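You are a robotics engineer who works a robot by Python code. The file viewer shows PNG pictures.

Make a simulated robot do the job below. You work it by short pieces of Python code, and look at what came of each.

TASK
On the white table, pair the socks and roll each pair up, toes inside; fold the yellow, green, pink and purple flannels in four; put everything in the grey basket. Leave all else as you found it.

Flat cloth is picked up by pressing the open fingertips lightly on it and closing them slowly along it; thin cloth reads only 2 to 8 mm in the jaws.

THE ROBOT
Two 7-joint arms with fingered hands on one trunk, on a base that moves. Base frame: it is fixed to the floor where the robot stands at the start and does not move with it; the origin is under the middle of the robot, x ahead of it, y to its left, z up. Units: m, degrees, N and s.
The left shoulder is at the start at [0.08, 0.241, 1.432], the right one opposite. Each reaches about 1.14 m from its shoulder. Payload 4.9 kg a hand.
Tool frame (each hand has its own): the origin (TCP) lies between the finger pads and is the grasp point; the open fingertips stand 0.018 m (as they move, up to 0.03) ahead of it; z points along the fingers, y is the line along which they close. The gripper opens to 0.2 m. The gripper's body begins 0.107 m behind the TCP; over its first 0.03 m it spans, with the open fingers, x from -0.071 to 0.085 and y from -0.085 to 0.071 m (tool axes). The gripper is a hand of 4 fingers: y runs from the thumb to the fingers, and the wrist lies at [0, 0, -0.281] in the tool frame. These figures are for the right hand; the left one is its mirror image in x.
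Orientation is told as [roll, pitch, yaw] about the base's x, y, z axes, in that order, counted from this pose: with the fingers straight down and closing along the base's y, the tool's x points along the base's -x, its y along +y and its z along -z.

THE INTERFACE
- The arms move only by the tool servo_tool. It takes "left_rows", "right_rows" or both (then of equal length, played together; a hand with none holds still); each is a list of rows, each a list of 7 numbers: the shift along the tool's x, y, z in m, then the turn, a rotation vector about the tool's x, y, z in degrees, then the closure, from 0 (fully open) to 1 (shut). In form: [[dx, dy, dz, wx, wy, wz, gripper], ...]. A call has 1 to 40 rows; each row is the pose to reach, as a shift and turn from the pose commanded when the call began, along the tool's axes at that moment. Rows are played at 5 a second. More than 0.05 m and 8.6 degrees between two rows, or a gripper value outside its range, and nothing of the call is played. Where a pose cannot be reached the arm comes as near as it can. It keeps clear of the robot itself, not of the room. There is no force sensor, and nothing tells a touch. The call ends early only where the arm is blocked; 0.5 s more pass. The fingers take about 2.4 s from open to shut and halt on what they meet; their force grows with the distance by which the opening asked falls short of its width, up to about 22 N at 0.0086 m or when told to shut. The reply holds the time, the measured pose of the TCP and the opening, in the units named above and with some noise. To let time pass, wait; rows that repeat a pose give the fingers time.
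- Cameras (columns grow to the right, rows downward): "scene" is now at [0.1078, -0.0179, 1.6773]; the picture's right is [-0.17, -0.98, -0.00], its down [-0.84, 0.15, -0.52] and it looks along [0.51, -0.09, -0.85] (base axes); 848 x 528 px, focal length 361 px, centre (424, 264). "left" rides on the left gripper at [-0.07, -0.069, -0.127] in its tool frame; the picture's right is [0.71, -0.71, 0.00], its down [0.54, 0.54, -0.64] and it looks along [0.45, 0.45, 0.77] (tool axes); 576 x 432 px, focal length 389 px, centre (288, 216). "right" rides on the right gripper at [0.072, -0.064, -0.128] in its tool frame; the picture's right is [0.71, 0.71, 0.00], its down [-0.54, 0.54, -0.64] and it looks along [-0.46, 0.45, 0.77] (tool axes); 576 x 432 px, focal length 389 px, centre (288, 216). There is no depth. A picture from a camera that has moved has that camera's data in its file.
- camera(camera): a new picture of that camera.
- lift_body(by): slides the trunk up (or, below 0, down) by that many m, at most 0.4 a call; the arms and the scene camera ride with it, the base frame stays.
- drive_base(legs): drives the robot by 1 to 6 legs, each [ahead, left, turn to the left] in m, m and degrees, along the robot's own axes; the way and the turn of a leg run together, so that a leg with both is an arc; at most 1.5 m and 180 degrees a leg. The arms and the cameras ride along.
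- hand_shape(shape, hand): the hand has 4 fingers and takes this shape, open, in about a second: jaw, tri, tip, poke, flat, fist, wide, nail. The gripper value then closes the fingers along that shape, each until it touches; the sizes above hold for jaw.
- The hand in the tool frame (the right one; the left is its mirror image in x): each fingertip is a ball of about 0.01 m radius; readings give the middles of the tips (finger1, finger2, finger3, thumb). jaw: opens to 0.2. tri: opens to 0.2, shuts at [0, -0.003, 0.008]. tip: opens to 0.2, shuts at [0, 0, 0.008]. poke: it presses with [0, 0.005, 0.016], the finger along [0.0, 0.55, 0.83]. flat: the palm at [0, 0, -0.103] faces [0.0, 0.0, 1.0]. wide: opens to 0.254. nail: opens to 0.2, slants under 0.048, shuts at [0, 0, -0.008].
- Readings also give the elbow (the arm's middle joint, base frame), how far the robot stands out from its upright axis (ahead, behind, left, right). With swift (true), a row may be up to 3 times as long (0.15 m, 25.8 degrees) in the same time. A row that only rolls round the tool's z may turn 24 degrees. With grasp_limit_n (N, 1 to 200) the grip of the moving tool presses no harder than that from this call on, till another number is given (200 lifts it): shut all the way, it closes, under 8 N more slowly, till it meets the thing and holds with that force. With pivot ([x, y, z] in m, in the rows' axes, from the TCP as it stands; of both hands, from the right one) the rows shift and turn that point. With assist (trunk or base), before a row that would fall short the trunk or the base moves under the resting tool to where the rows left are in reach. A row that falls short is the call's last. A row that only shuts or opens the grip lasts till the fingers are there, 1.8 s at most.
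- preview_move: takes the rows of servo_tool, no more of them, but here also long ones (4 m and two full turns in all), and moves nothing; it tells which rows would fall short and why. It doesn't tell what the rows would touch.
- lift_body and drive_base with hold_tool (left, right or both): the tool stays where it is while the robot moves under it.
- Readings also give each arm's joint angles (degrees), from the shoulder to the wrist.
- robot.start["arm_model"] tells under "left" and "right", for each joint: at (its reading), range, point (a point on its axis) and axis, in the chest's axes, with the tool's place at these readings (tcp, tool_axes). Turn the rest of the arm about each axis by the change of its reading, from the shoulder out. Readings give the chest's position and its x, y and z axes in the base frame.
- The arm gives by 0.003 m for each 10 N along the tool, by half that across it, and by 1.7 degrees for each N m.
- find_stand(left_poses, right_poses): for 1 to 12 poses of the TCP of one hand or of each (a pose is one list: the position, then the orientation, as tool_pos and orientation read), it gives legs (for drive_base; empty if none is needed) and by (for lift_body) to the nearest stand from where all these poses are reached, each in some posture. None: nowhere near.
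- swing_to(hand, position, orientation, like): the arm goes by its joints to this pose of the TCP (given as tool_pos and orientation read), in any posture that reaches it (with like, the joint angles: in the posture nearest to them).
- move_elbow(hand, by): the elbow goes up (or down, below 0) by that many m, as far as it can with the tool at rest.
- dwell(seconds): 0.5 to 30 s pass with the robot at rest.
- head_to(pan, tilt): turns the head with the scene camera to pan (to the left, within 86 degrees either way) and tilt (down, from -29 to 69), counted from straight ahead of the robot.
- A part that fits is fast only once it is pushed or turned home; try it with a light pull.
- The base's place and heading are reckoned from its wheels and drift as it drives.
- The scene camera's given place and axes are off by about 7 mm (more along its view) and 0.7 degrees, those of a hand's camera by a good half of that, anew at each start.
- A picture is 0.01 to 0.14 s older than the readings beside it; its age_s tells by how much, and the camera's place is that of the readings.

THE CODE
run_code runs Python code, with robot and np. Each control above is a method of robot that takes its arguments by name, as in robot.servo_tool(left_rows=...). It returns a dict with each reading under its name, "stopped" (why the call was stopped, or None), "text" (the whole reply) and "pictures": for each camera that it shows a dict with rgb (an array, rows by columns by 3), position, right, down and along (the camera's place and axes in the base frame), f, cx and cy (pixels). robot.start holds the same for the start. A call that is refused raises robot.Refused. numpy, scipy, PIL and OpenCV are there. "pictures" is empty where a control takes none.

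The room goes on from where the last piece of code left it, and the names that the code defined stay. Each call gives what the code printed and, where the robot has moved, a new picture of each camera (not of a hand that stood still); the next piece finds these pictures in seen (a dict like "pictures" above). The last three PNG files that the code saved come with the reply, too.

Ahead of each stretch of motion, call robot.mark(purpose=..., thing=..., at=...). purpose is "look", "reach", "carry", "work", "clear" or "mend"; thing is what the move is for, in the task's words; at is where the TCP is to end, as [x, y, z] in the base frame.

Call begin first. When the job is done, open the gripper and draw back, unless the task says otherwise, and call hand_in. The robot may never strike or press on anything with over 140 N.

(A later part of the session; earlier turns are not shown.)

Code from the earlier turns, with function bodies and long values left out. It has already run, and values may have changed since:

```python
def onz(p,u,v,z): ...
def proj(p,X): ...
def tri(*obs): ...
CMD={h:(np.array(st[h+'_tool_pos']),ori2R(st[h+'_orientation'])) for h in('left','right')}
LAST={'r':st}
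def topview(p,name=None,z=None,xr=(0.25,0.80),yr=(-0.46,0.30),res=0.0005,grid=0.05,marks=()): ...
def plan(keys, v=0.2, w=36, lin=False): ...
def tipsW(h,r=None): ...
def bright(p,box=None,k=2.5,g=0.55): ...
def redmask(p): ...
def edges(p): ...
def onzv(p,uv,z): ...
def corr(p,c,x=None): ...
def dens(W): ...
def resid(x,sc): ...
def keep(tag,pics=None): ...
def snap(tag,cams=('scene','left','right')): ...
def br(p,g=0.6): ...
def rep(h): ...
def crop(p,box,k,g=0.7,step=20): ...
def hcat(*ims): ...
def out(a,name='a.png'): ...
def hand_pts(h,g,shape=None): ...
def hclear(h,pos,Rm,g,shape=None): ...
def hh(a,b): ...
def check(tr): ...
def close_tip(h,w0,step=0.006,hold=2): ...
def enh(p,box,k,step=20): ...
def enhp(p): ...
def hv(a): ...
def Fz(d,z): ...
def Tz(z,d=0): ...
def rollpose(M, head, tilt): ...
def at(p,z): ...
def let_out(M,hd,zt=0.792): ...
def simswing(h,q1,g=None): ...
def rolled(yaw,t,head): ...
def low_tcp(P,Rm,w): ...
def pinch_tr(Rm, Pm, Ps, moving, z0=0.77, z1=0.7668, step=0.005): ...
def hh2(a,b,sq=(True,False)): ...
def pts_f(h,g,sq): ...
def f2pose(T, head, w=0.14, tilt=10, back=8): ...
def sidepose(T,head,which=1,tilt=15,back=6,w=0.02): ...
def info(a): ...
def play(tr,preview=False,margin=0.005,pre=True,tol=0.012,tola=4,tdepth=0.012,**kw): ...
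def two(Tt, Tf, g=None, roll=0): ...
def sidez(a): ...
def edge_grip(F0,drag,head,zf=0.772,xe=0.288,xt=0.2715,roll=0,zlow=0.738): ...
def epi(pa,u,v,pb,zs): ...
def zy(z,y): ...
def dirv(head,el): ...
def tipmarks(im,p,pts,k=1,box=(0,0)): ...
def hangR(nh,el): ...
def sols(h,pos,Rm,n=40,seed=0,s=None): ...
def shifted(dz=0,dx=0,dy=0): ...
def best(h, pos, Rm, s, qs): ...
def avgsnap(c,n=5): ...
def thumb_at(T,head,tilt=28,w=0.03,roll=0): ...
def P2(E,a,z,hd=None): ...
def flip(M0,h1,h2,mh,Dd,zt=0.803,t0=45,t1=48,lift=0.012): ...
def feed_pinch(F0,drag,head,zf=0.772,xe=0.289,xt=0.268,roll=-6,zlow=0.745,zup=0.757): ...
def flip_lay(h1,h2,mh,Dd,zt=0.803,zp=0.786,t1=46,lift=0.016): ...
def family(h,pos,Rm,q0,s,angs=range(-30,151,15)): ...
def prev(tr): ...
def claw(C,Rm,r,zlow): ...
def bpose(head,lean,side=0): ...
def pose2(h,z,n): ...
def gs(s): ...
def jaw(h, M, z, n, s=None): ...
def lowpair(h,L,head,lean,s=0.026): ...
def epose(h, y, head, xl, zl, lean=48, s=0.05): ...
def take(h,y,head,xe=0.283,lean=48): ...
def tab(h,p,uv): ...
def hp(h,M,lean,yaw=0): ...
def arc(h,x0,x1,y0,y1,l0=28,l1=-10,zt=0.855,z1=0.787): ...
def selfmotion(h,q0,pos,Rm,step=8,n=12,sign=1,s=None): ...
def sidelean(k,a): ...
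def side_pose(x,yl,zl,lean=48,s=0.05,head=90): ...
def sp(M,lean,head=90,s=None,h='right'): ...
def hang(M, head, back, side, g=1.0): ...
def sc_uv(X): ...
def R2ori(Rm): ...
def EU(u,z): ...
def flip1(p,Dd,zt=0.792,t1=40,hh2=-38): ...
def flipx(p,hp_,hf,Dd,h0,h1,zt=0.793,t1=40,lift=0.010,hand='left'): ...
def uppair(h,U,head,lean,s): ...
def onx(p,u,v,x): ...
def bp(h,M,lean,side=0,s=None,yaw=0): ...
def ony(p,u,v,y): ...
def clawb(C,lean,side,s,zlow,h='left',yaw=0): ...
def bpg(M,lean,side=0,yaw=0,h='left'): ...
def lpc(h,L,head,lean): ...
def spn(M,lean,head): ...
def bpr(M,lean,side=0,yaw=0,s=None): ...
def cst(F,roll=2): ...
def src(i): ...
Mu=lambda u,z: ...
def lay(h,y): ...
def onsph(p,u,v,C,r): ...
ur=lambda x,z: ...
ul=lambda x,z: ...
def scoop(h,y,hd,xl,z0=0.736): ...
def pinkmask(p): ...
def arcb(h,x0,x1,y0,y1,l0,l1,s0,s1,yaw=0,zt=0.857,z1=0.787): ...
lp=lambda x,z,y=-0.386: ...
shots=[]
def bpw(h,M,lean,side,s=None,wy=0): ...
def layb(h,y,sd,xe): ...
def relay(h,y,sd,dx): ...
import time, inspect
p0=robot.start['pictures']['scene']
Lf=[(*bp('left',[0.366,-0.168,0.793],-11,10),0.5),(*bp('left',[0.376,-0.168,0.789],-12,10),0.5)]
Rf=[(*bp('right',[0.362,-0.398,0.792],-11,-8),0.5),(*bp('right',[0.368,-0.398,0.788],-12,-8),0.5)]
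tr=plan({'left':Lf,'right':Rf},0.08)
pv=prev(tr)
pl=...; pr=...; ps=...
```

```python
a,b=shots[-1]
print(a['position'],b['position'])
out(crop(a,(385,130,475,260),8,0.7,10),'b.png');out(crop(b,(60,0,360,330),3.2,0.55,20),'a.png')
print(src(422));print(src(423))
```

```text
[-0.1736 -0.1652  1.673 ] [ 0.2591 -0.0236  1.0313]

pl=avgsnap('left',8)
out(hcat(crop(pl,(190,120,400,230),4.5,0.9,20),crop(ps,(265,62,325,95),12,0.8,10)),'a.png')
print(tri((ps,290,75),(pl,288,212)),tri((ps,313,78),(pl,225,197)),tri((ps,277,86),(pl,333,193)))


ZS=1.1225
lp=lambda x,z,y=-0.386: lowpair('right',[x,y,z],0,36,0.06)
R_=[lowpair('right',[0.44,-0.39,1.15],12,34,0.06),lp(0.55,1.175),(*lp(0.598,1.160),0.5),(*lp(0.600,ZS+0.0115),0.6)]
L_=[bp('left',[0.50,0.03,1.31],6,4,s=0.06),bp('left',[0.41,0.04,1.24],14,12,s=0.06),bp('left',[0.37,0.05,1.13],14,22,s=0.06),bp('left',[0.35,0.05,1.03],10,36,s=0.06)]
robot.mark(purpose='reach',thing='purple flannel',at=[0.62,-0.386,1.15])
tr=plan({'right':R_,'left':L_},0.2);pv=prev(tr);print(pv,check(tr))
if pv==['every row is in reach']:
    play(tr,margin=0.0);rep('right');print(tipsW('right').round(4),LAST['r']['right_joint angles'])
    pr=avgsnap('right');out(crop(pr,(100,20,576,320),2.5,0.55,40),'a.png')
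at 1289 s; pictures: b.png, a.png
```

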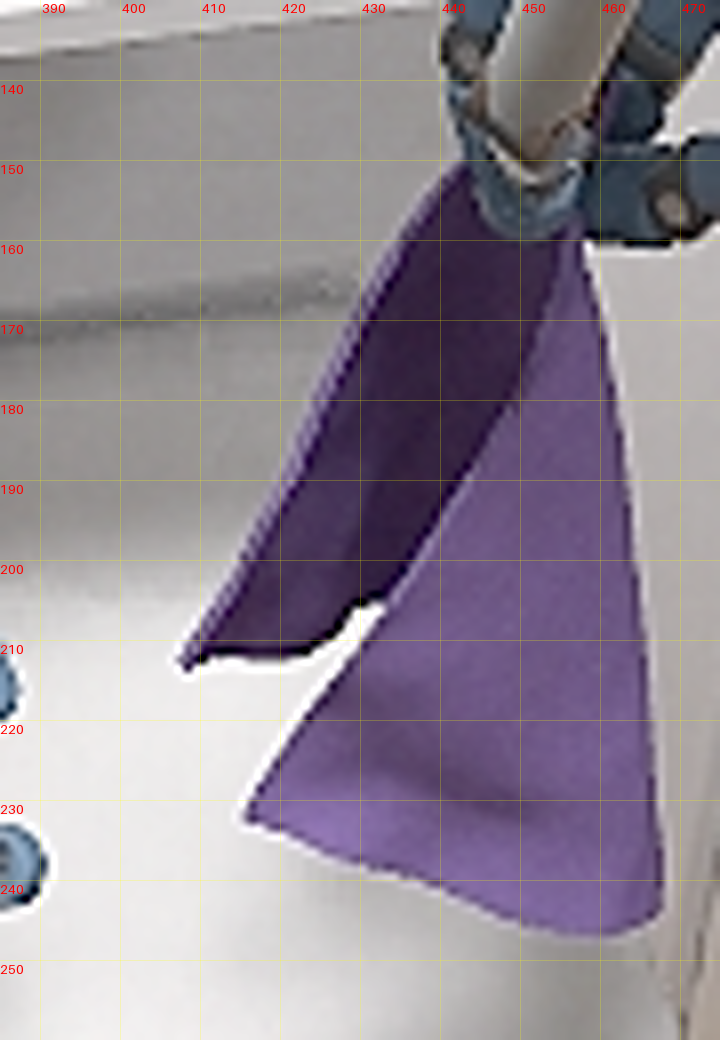

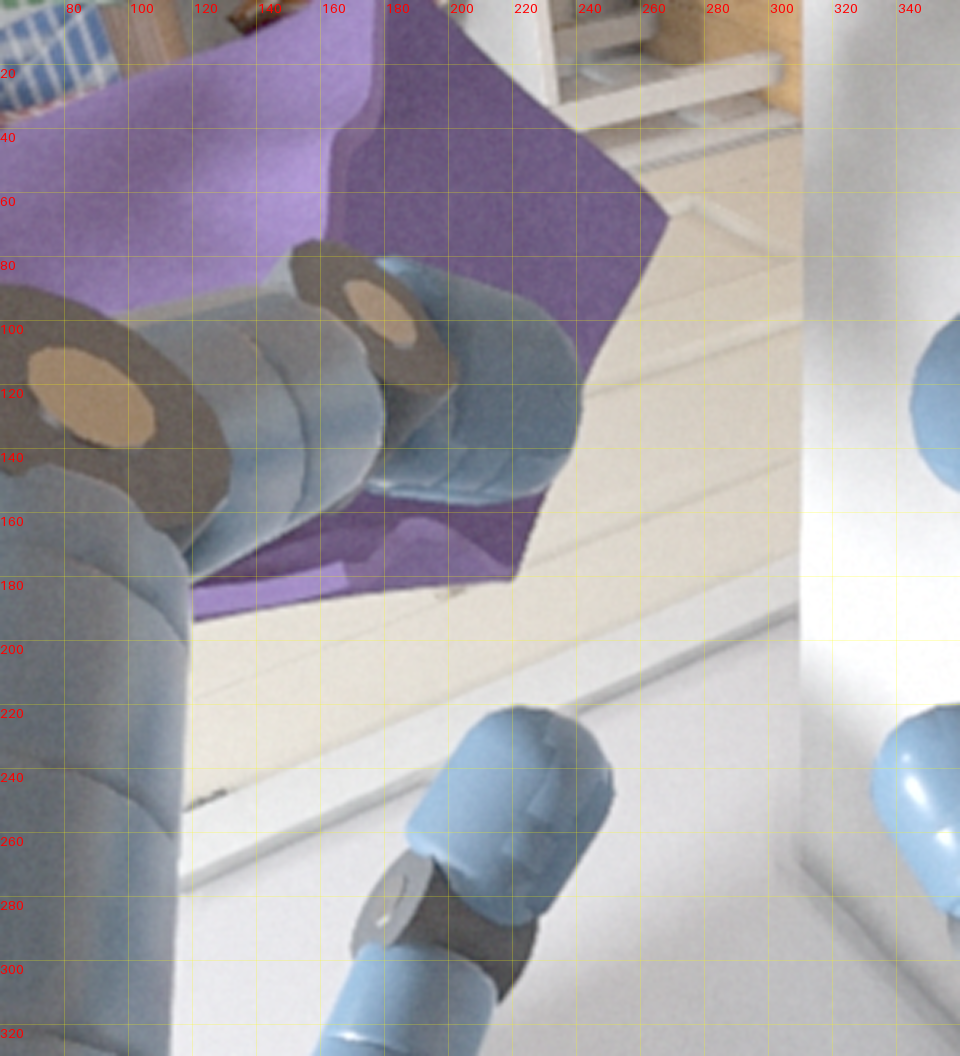

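```python
M0=np.array([0.375,-0.32,1.18])
def show(n,t):
    X=np.array(t[0]) if isinstance(t,tuple) else np.array(t);print(n,t,np.linalg.norm(X-M0).round(3))
show('c1',tri((a,407.5,213),(b,168,181)))
for uv in[(164,42),(178,30),(162,70),(178,0)]: show('c2 '+str(uv),tri((a,416,232),(b,*uv)))
for y in(-0.28,-0.30,-0.32,-0.34,-0.36,-0.38,-0.40):
    X=ony(b,269,67,y);X2=ony(b,221,181,y);print(y,X.round(3),np.linalg.norm(X-M0).round(3),np.round(proj(a,X)),'|',X2.round(3),np.linalg.norm(X2-M0).round(3),np.round(proj(a,X2)))
for r in(0.19,0.20,0.21,0.22,0.235,0.25):
    X=onsph(a,416,232,M0,r);print(r,X.round(3),np.round(proj(b,X)))
out(crop(b,(0,0,330,210),3.6,0.55,20),'a.png')
```

```text
c1 (array([ 0.3913, -0.218 ,  0.9905]), [0.0003, 0.0003]) 0.216
c2 (164, 42) (array([ 0.3291, -0.2309,  0.976 ]), [0.0104, 0.0104]) 0.227
c2 (178, 30) (array([ 0.3283, -0.2308,  0.9702]), [0.0146, 0.0146]) 0.233
c2 (162, 70) (array([ 0.337 , -0.231 ,  0.9766]), [0.0038, 0.0038]) 0.225
c2 (178, 0) (array([ 0.3194, -0.2292,  0.9718]), [0.0208, 0.0208]) 0.234
-0.28 [ 0.368 -0.28   0.881] 0.302 [433. 243.] | [ 0.451 -0.28   0.935] 0.26 [428. 206.]
-0.3 [ 0.377 -0.3    0.869] 0.312 [440. 242.] | [ 0.466 -0.3    0.927] 0.269 [434. 203.]
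-0.32 [ 0.385 -0.32   0.857] 0.323 [446. 241.] | [ 0.481 -0.32   0.92 ] 0.281 [441. 200.]
-0.34 [ 0.394 -0.34   0.845] 0.336 [453. 240.] | [ 0.496 -0.34   0.912] 0.295 [446. 197.]
-0.36 [ 0.402 -0.36   0.834] 0.35 [459. 239.] | [ 0.511 -0.36   0.905] 0.31 [452. 194.]
-0.38 [ 0.411 -0.38   0.822] 0.365 [464. 238.] | [ 0.526 -0.38   0.897] 0.326 [458. 191.]
-0.4 [ 0.419 -0.4    0.81 ] 0.381 [470. 237.] | [ 0.541 -0.4    0.89 ] 0.344 [463. 188.]
0.19 [ 0.3   -0.225  1.034] [ 3. 23.]
0.2 [ 0.314 -0.227  1.014] [70. 50.]
0.21 [ 0.326 -0.229  0.997] [115.  67.]
0.22 [ 0.337 -0.23   0.983] [149.  81.]
0.235 [ 0.351 -0.232  0.963] [188.  96.]
0.25 [ 0.365 -0.234  0.946] [218. 108.]
at 1289 s; pictures: a.png
```

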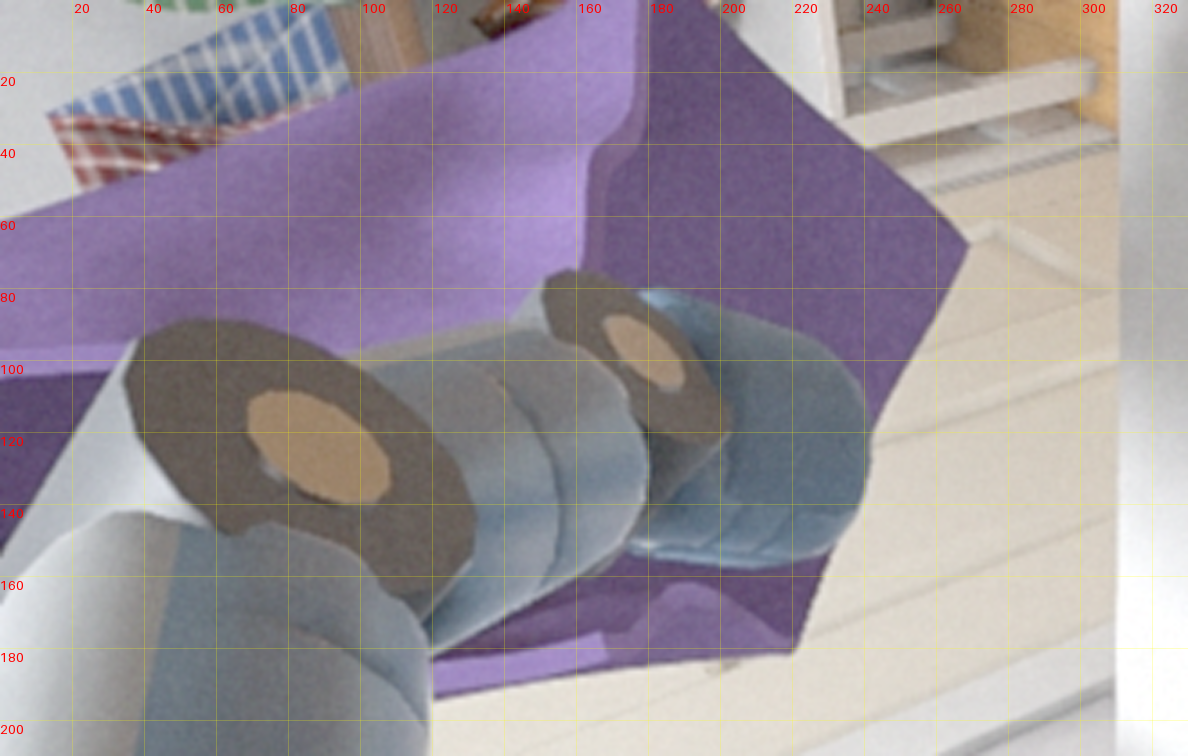

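```python
def lift(h,y,sd,x0): return [bp(h,[x0-0.012,y,0.86],2,sd),bp(h,[0.39,y,0.95],18,sd),bp(h,[0.44,y,1.015],30,sd),(*bp(h,[0.478,y,1.03],38,sd),0.9)]
L_=lift('left',-0.170,10,0.376);R_=lift('right',-0.396,-10,0.368)
tr=plan({'right':R_,'left':L_},0.13);pv=prev(tr);print(pv,check(tr))
if pv==['every row is in reach']:
    robot.mark(purpose='mend',thing='purple flannel',at=[0.478,-0.396,1.03])
    play(tr)
    for h in('left','right'): T=tipsW(h);print(T.mean(0).round(3),np.linalg.norm(T[1]+T[2]-T[0]-T[3])/2)
    pr=avgsnap('right',2);ps=avgsnap('scene',3);pl=avgsnap('left',2)
    out(crop(ps,(360,130,510,260),7,0.7,10),'b.png')
```

```text
['every row is in reach'] {}
[ 0.484 -0.172  1.027] 0.016667708300783124
[ 0.481 -0.395  1.029] 0.018008678463451902
at 1293 s; pictures: scene, right, left, b.png
```

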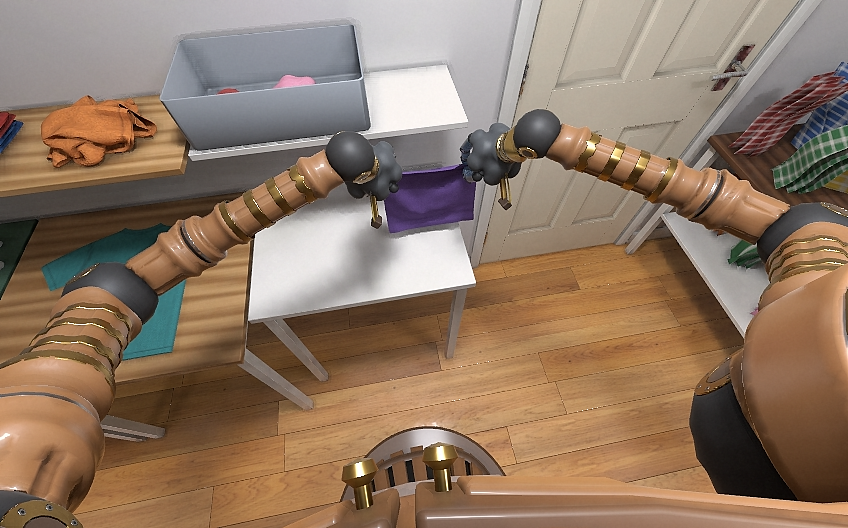

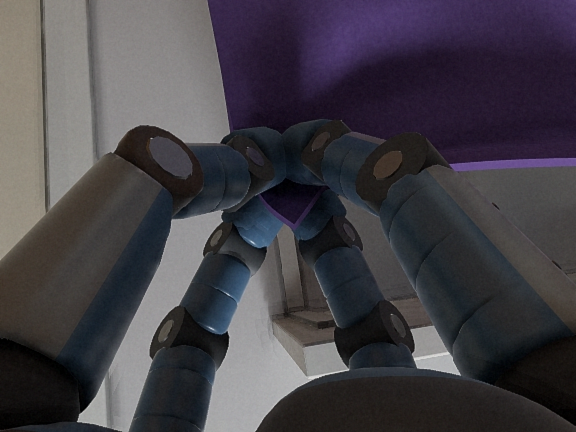

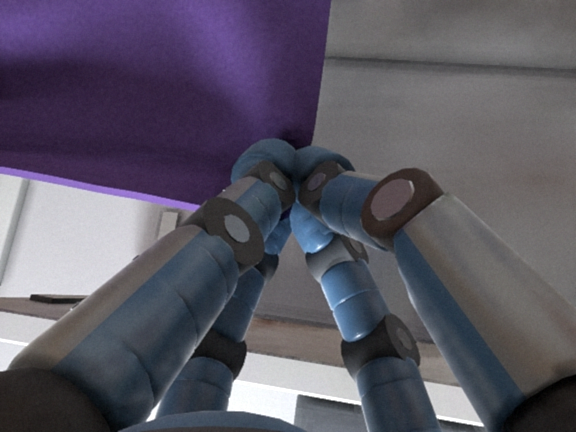

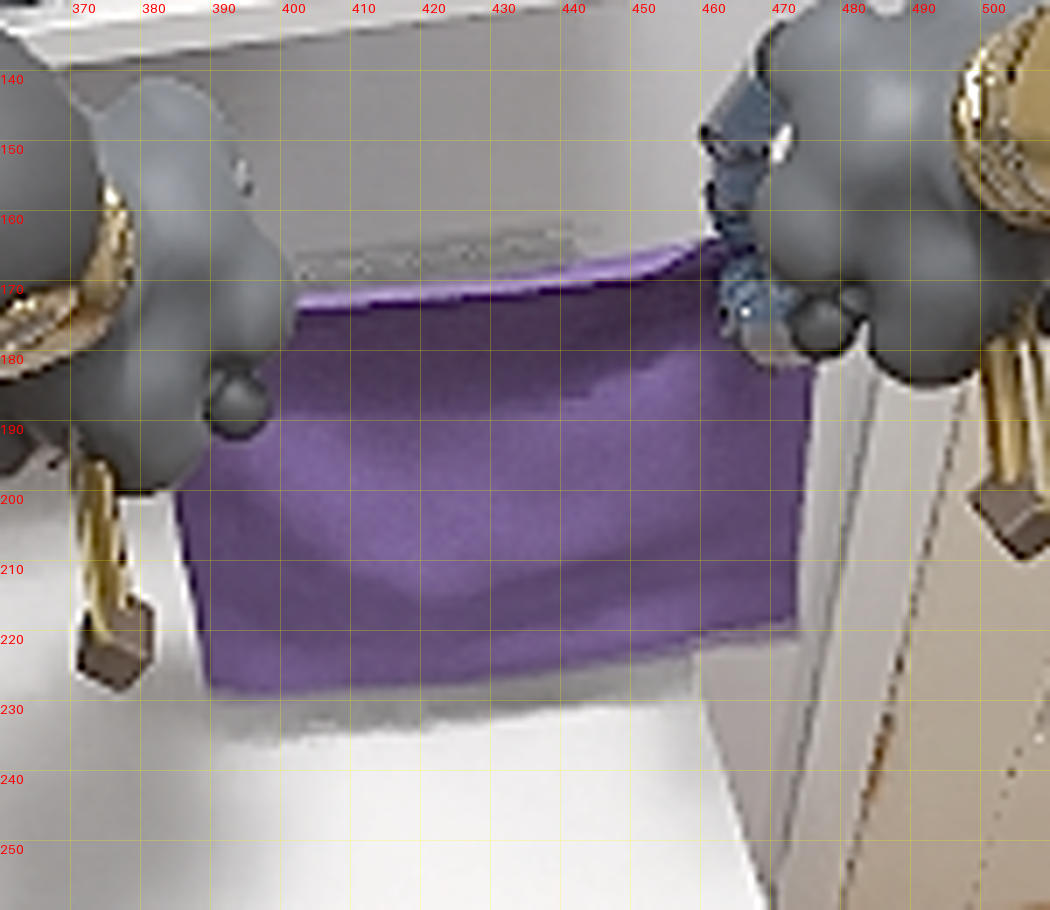

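```python
S=[]
for i in range(4):
    S.append(avgsnap('scene',1));time.sleep(0.15)
out(np.vstack([np.asarray(hcat(*[crop(a,(375,195,490,245),6,0.7,10) for a in S[j:j+2]])) for j in(0,2)]),'b.png')
for uv in[(389.5,228.5),(474,219),(430,227)]:
    print(uv,[onx(ps,*uv,x).round(3) for x in(0.46,0.47,0.48,0.49,0.50)])
```

```text
(389.5, 228.5) [array([ 0.46 , -0.171,  0.851]), array([ 0.47 , -0.171,  0.838]), array([ 0.48 , -0.171,  0.825]), array([ 0.49 , -0.171,  0.812]), array([ 0.5  , -0.171,  0.799])]
(474, 219) [array([ 0.46 , -0.419,  0.842]), array([ 0.47 , -0.423,  0.828]), array([ 0.48 , -0.427,  0.815]), array([ 0.49 , -0.431,  0.802]), array([ 0.5  , -0.435,  0.789])]
(430, 227) [array([ 0.46 , -0.288,  0.832]), array([ 0.47 , -0.29 ,  0.819]), array([ 0.48 , -0.292,  0.805]), array([ 0.49 , -0.294,  0.792]), array([ 0.5  , -0.296,  0.779])]
at 1295 s; pictures: b.png
```

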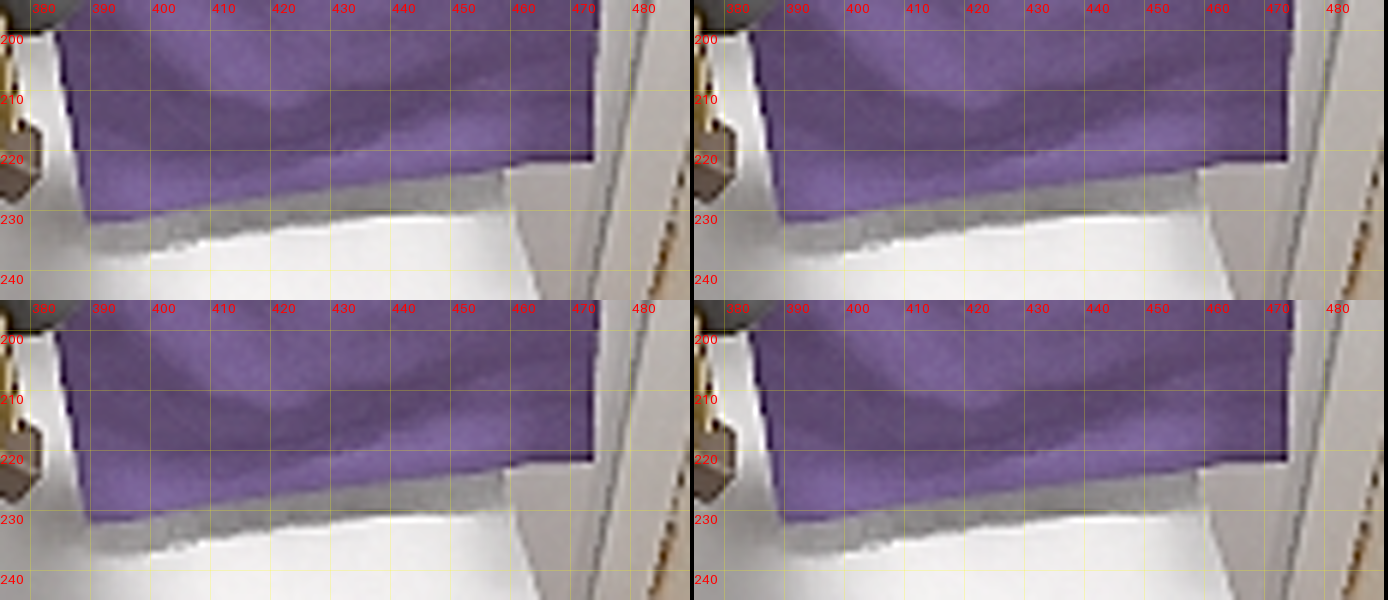

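```python
print(onx(ps,430,171,0.48).round(3),onx(S[-1],430,226.5,0.485).round(3),onz(S[-1],392,237,0.7627).round(3),onz(S[-1],430,232,0.7627).round(3))
def graze(h,y,sd,dx): return [(*bp(h,[0.486+dx,y,1.016],39,sd),0.7),bp(h,[0.45+dx,y,1.001],38,sd),bp(h,[0.41+dx,y,0.986],37,sd),bp(h,[0.375+dx,y,0.962],35,sd)]
L_=graze('left',-0.168,10,-0.002);R_=graze('right',-0.394,-10,0.002)
tr=plan({'right':R_,'left':L_},0.11);pv=prev(tr);print(pv,check(tr))
if pv==['every row is in reach']:
    play(tr)
    for h in('left','right'): T=tipsW(h);print(T.mean(0).round(3),np.linalg.norm(T[1]+T[2]-T[0]-T[3])/2)
    pr=avgsnap('right',2);ps=avgsnap('scene',4);pl=avgsnap('left',2)
    out(crop(ps,(365,170,505,280),8,0.7,10),'b.png')
```

```text
[ 0.48  -0.29   1.033] [ 0.485 -0.293  0.801] [ 0.494 -0.175  0.763] [ 0.493 -0.295  0.763]
['every row is in reach'] {}
[ 0.378 -0.17   0.96 ] 0.016667708300783242
[ 0.379 -0.393  0.96 ] 0.018373078130786858
at 1298 s; pictures: scene, right, left, b.png
```

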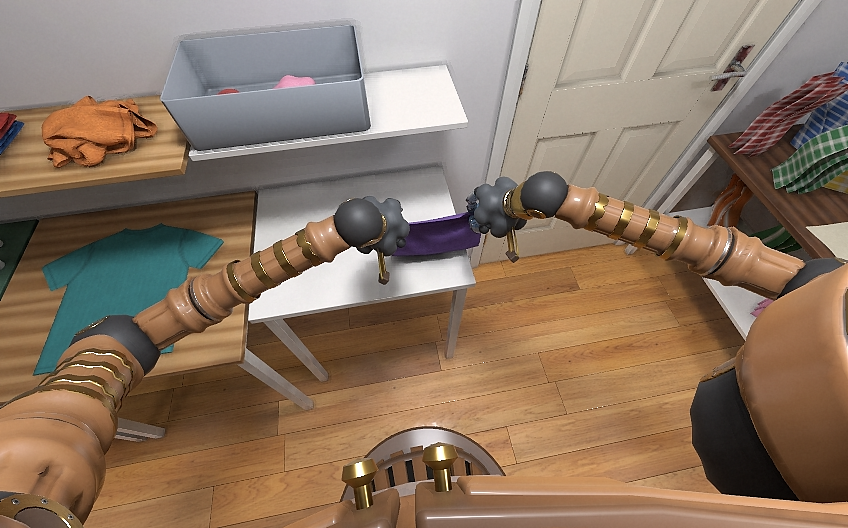

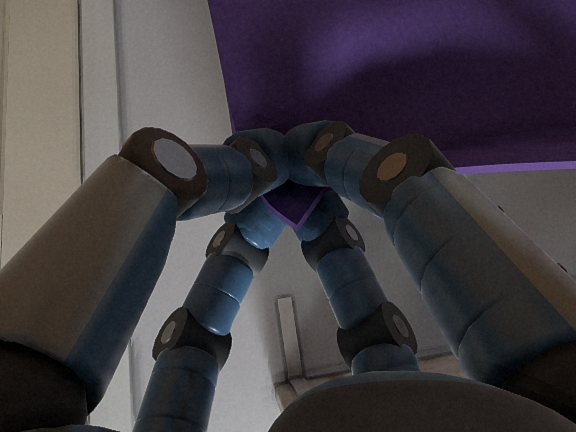

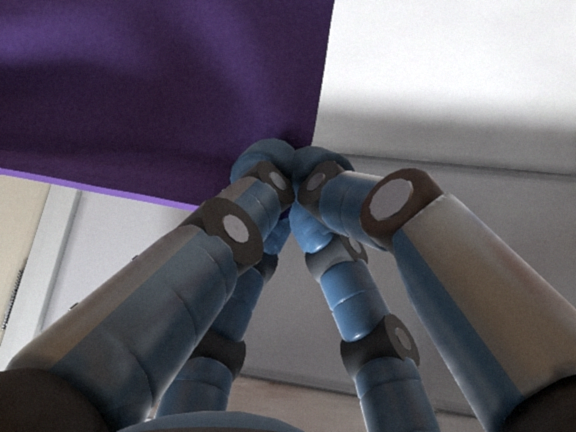

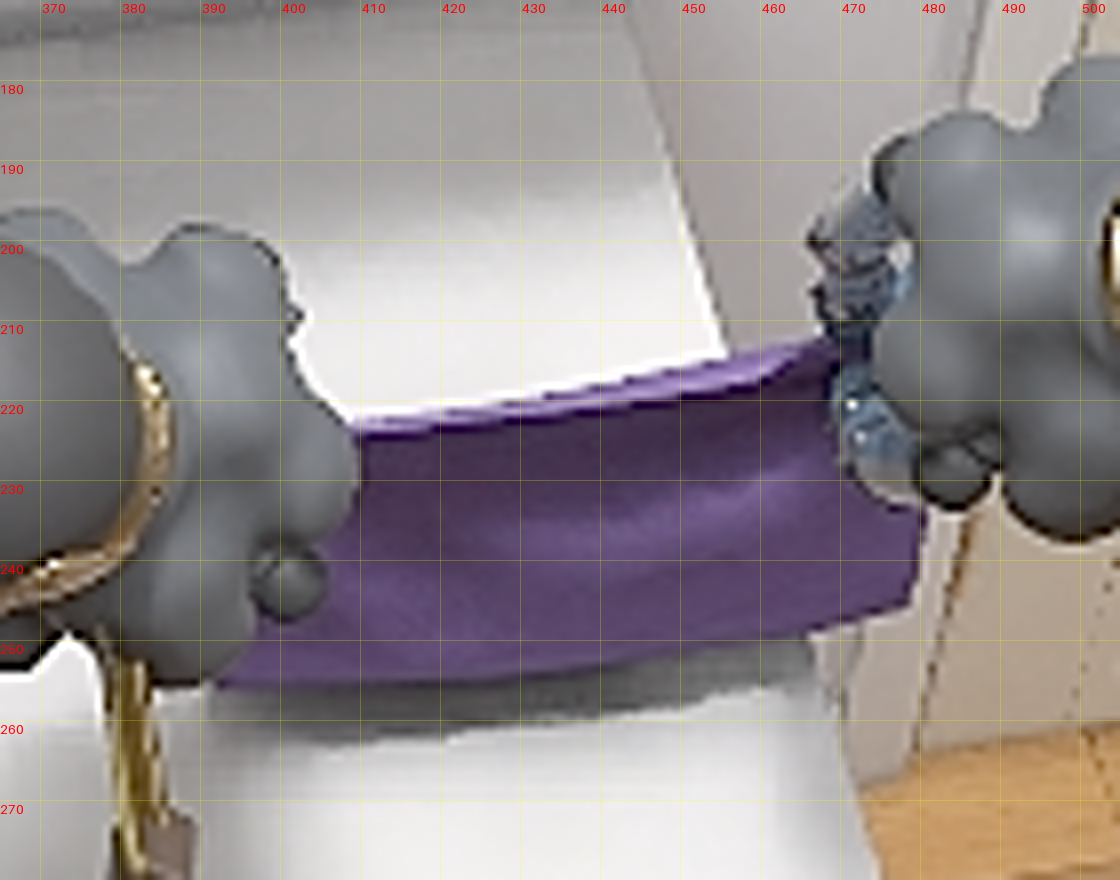

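```python
def lay2(h,y,sd,dx): return [bp(h,[0.325+dx,y,0.91],33,sd),bp(h,[0.265+dx,y,0.848],31,sd),bp(h,[0.222+dx,y,0.81],29,sd),bp(h,[0.198+dx,y,0.798],28,sd)]
L_=lay2('left',-0.168,10,-0.002);R_=lay2('right',-0.394,-10,0.002)
tr=plan({'right':R_,'left':L_},0.12);pv=prev(tr);print(pv,check(tr))
if pv==['every row is in reach']:
    play(tr)
    for h in('left','right'): T=tipsW(h);print(T.mean(0).round(3),np.linalg.norm(T[1]+T[2]-T[0]-T[3])/2)
    pr=avgsnap('right');ps=avgsnap('scene');pl=avgsnap('left')
    topview(ps,'b.png',z=0.765,xr=(0.15,0.50),yr=(-0.47,-0.10),res=0.0004,grid=0.02)
```

```text
['every row is in reach'] {}
[ 0.2   -0.169  0.795] 0.016479456908527045
[ 0.202 -0.393  0.796] 0.01837307813078687
at 1300 s; pictures: scene, right, left, b.png
```

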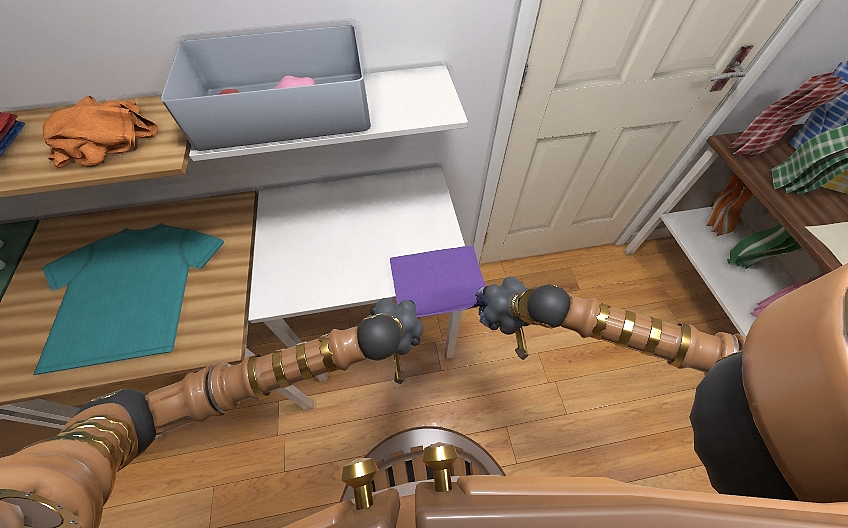

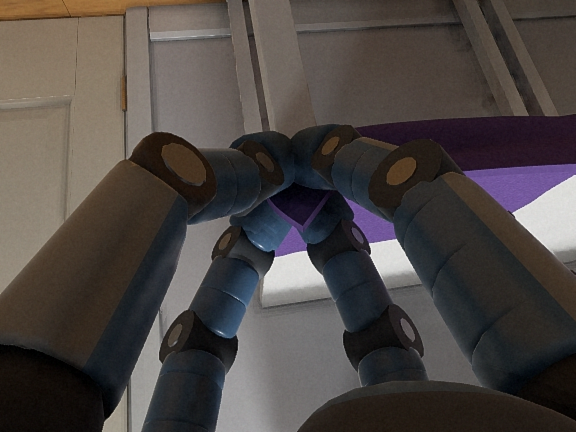

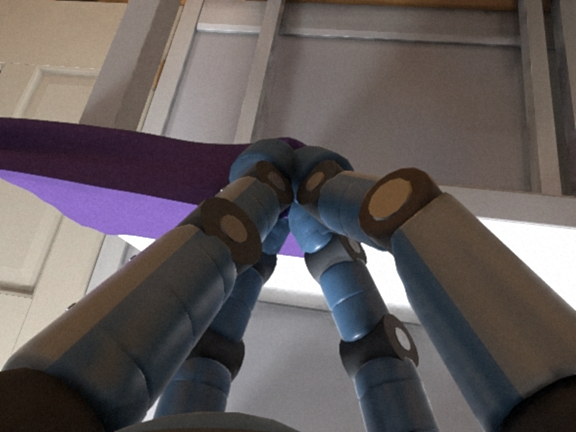

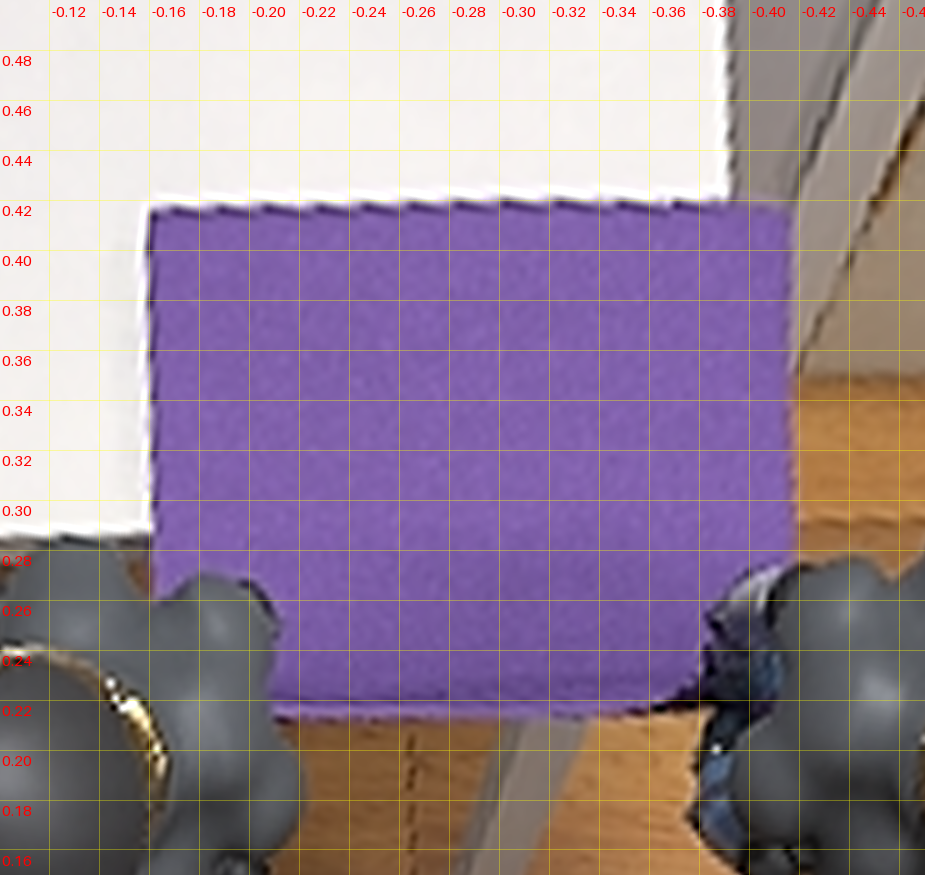

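```python
Lf=arcb('left',0.196,0.378,-0.168,-0.167,28,-10,10,10,zt=0.858,z1=0.789)
Rf=arcb('right',0.200,0.377,-0.394,-0.395,28,-10,-10,-8,zt=0.858,z1=0.789)
tr=plan({'left':Lf,'right':Rf},0.11);pv=prev(tr);print(pv,check(tr))
if pv==['every row is in reach']:
    robot.mark(purpose='work',thing='purple flannel',at=[0.377,-0.395,0.789])
    play(tr)
    for h in('left','right'): T=tipsW(h);print(T.mean(0).round(3),np.linalg.norm(T[1]+T[2]-T[0]-T[3])/2)
    pl=avgsnap('left');pr=avgsnap('right');ps=avgsnap('scene',6)
    topview(ps,'b.png',z=0.770,xr=(0.22,0.50),yr=(-0.47,-0.10),res=0.0004,grid=0.02)
    out(hcat(crop(pl,(0,0,360,290),1.9,0.8,20),crop(pr,(200,0,576,290),1.9,0.7,20)),'a.png')
```

```text
['every row is in reach'] {('left', 'table'): (0.011, 'finger', 11), ('right', 'table'): (0.012, 'finger', 11)}
near: {('left', 'table'): (0.011, 'finger', 11), ('right', 'table'): (0.012, 'finger', 11)}
[ 0.378 -0.17   0.785] 0.017098099309572387
[ 0.378 -0.393  0.786] 0.017859101321175144
at 1303 s; pictures: scene, right, left, b.png, a.png
```

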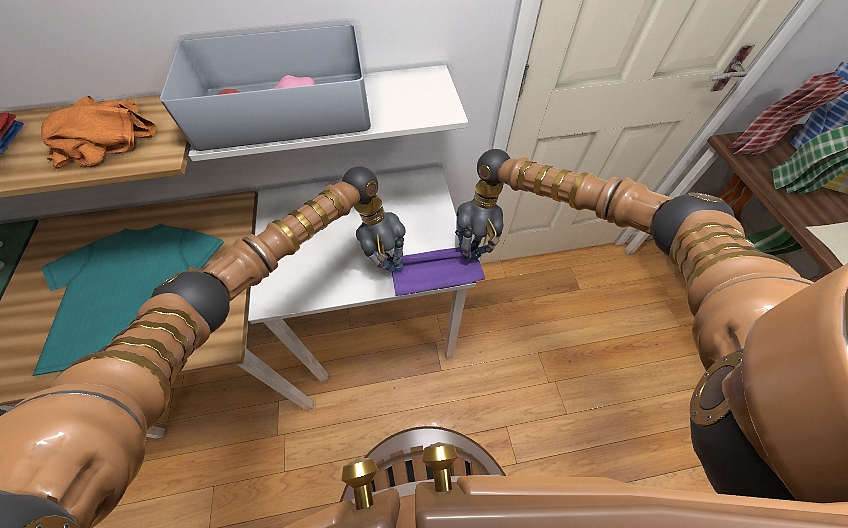

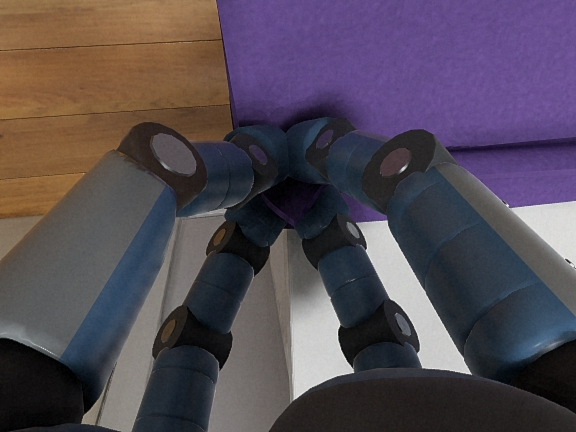

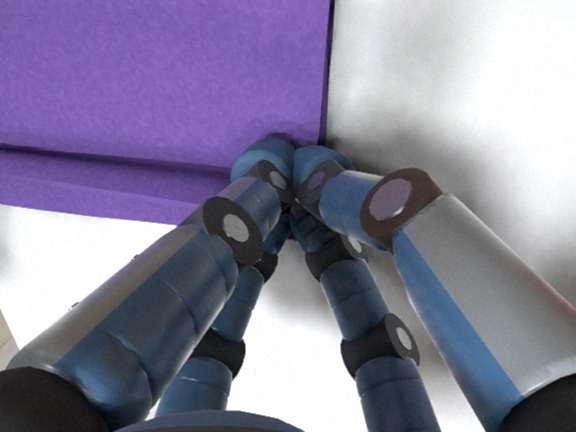

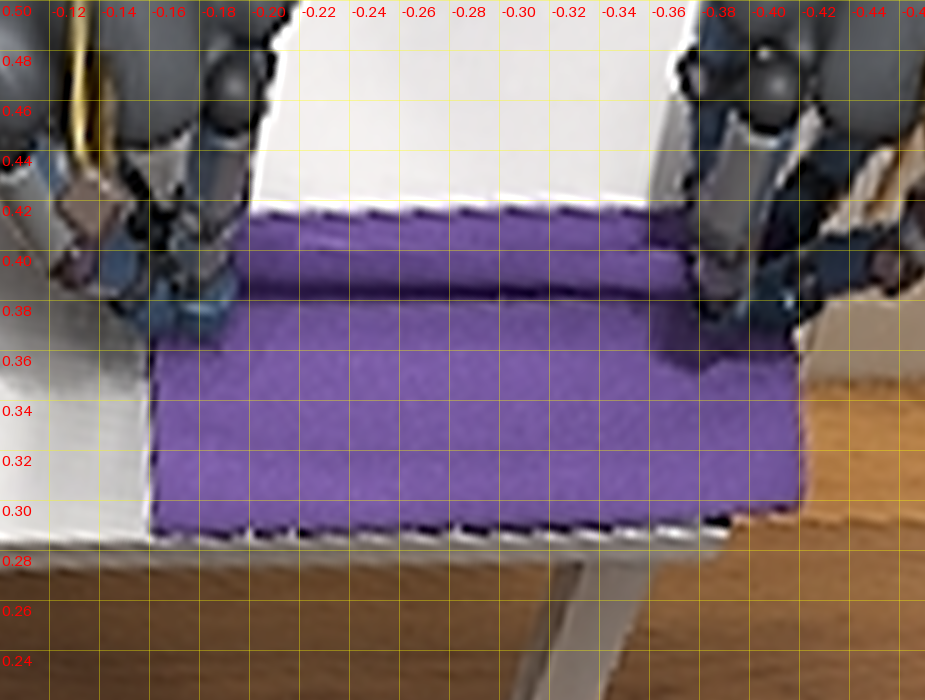

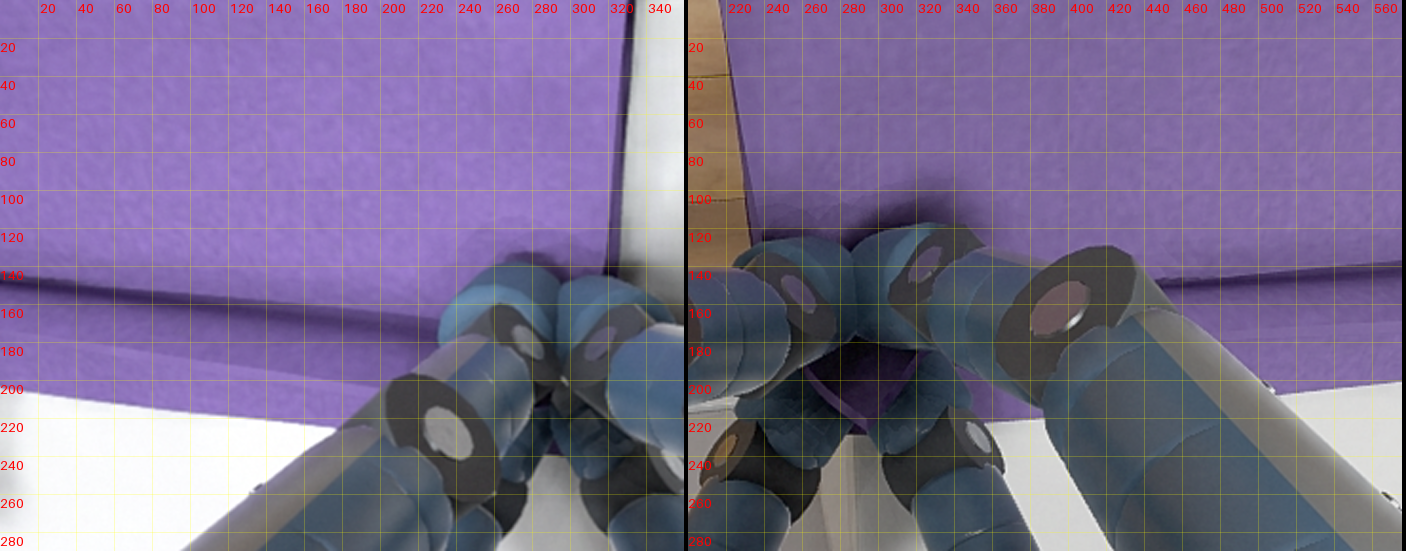

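```python
K={}
for h,dx,dy in(('left',0.002,0.001),('right',0.004,-0.001)):
    P,Rm=CMD[h];P=P+[dx,dy,-0.001]
    K[h]=[(P,Rm,1.0,0.3),(P+[0.014,0,0.008],Rm,gs(0.058),0.8),(P+[0.024,0,0.06],Rm,gs(0.062),0.6)]
K['right']+=[lowpair('right',[0.365,-0.46,0.84],50,20,0.055),side_pose(0.356,-0.478,0.765,42),side_pose(0.356,-0.455,0.740)]
K['left']+=[bp('left',[0.38,-0.10,0.89],0,9,s=0.06),bp('left',[0.35,-0.02,0.92],10,6,s=0.06),bp('left',[0.32,0.05,0.92],18,4,s=0.06)]
tr=plan(K,0.2,w=42);pv=prev(tr);print(pv,check(tr))
if pv==['every row is in reach']:
    robot.mark(purpose='reach',thing='purple flannel',at=[0.356,-0.44,0.755])
    play(tr);print(LAST['r']['right_joint angles'])
    pr=avgsnap('right');ps=avgsnap('scene',6)
    topview(ps,'b.png',z=0.77,xr=(0.22,0.46),yr=(-0.47,-0.10),res=0.0004,grid=0.02)
    out(crop(pr,(60,60,520,340),2.5,0.55,40),'a.png')
```

```text
['every row is in reach'] {('left', 'table'): (0.008, 'finger', 3), ('right', 'table'): (0.011, 'finger', 0)}
near: {('left', 'table'): (0.008, 'finger', 3), ('right', 'table'): (0.011, 'finger', 0)}
[63.0, 50.8, -99.4, 62.1, 109.5, -67.0, -147.6]
at 1309 s; pictures: scene, right, left, b.png, a.png
```

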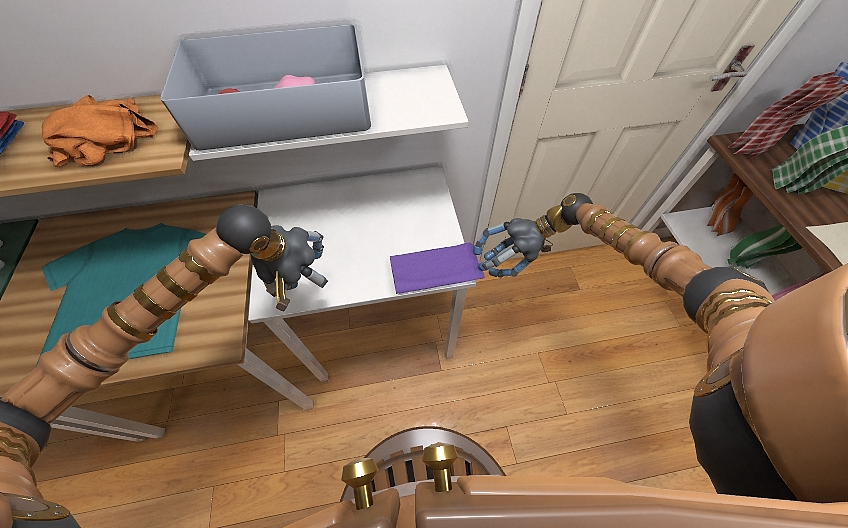

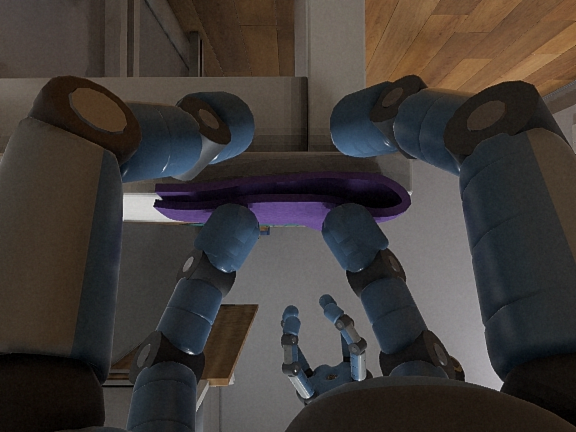

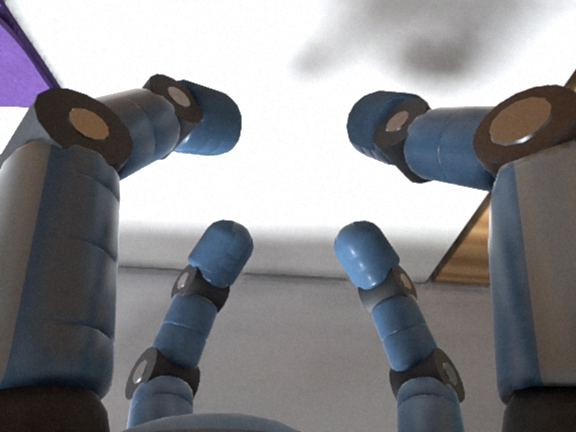

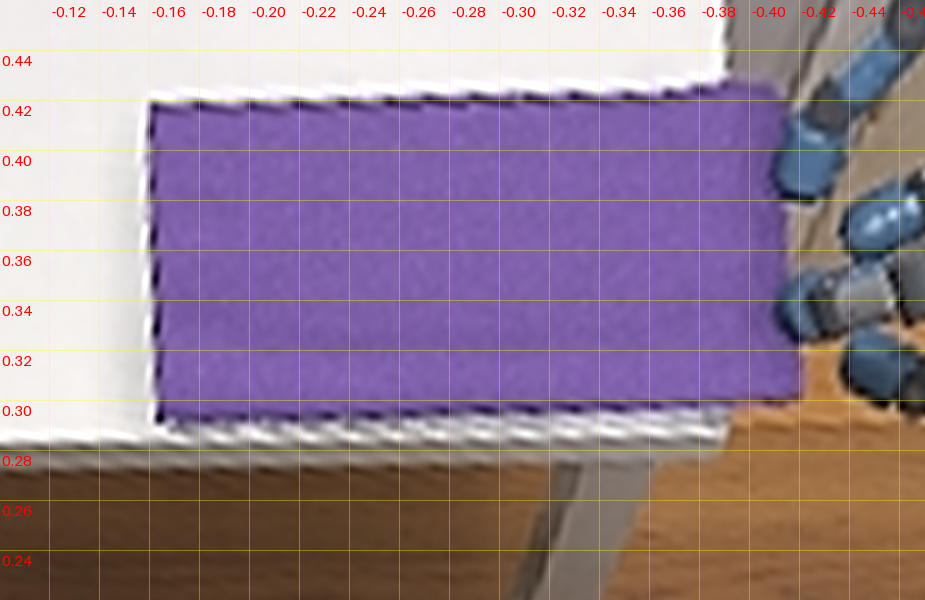

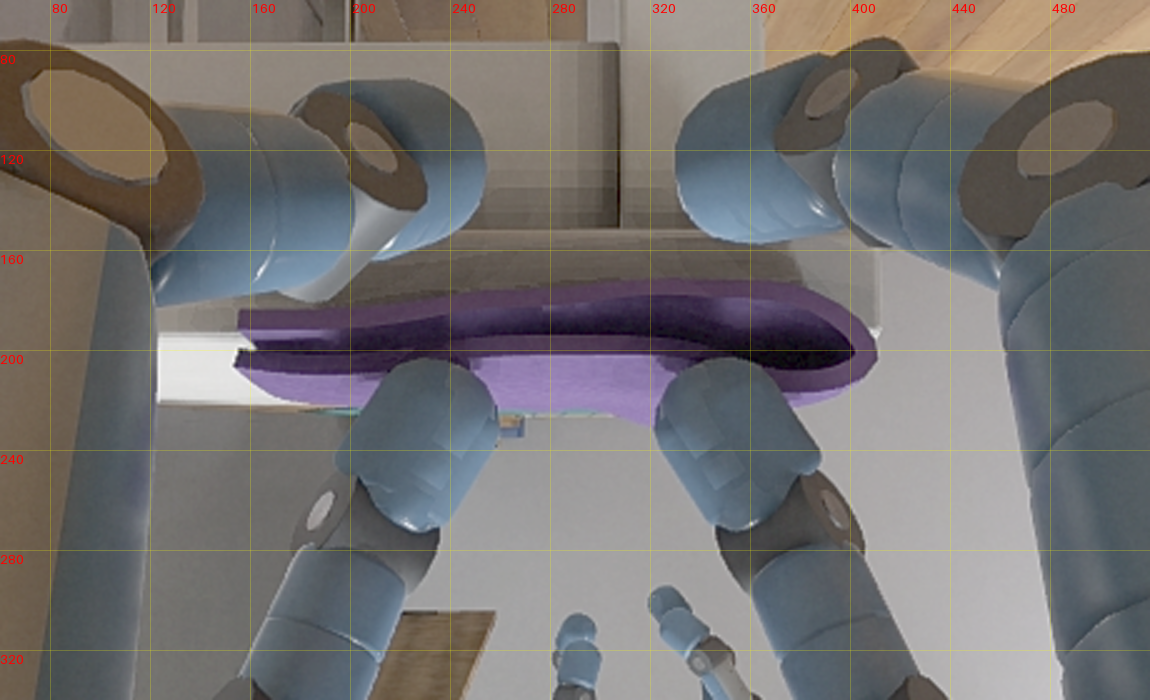

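```python
print(ony(pr,300,173,-0.412).round(3),ony(pr,300,200,-0.415).round(3),ony(pr,155,186,-0.412).round(3),ony(pr,411,200,-0.418).round(3))
ye=-0.391;xs=0.362;hd=92
R_=[(*side_pose(xs,-0.450,0.731,50,0.076,hd),0.5),(*side_pose(xs,-0.410,0.731,50,0.078,hd),0.6),(*side_pose(xs,-0.4085,0.746,50,0.054,hd),0.5),(*side_pose(xs,ye-0.0165,0.7565,48,0.032,hd),0.5),(*side_pose(xs,ye-0.015,0.7585,48,0.026,hd)[:2],1.0,0.6),(None,None,1.0,0.3)]
tr=plan({'right':R_},0.1);pv=prev(tr);print(pv,check(tr))
ks=[(*sp([xs,-0.398,0.780],44,hd),0.7),sp([xs-0.001,-0.370,0.832],25,hd),sp([xs-0.003,-0.300,0.853],5,92),sp([xs-0.005,-0.240,0.832],-14,93),sp([xs-0.007,-0.212,0.796],-22,93)]
print(prev(plan({'right':R_+ks},0.12)))
if pv==['every row is in reach']:
    robot.mark(purpose='work',thing='purple flannel',at=[0.355,-0.21,0.795])
    play(tr,grasp_limit_n=8);T=tipsW('right');dd=np.linalg.norm(T[1]+T[2]-T[0]-T[3])/2;print(T.round(3),dd)
    pr=avgsnap('right');ps=avgsnap('scene');out(crop(pr,(160,120,440,260),4,0.5,40),'a.png')
    topview(ps,'b.png',z=0.77,xr=(0.22,0.46),yr=(-0.47,-0.10),res=0.0004,grid=0.02)
```

```text
[ 0.353 -0.412  0.75 ] [ 0.353 -0.415  0.764] [ 0.426 -0.412  0.757] [ 0.299 -0.418  0.764]
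['every row is in reach'] {('right', 'table'): (-0.006, 'finger', 14)}
['every row is in reach']
near: {('right', 'table'): (-0.006, 'finger', 14)}
[[ 0.351 -0.406  0.76 ]
 [ 0.35  -0.388  0.779]
 [ 0.373 -0.388  0.779]
 [ 0.376 -0.405  0.758]] 0.02694299537913328
at 1314 s; pictures: scene, right, a.png, b.png
```

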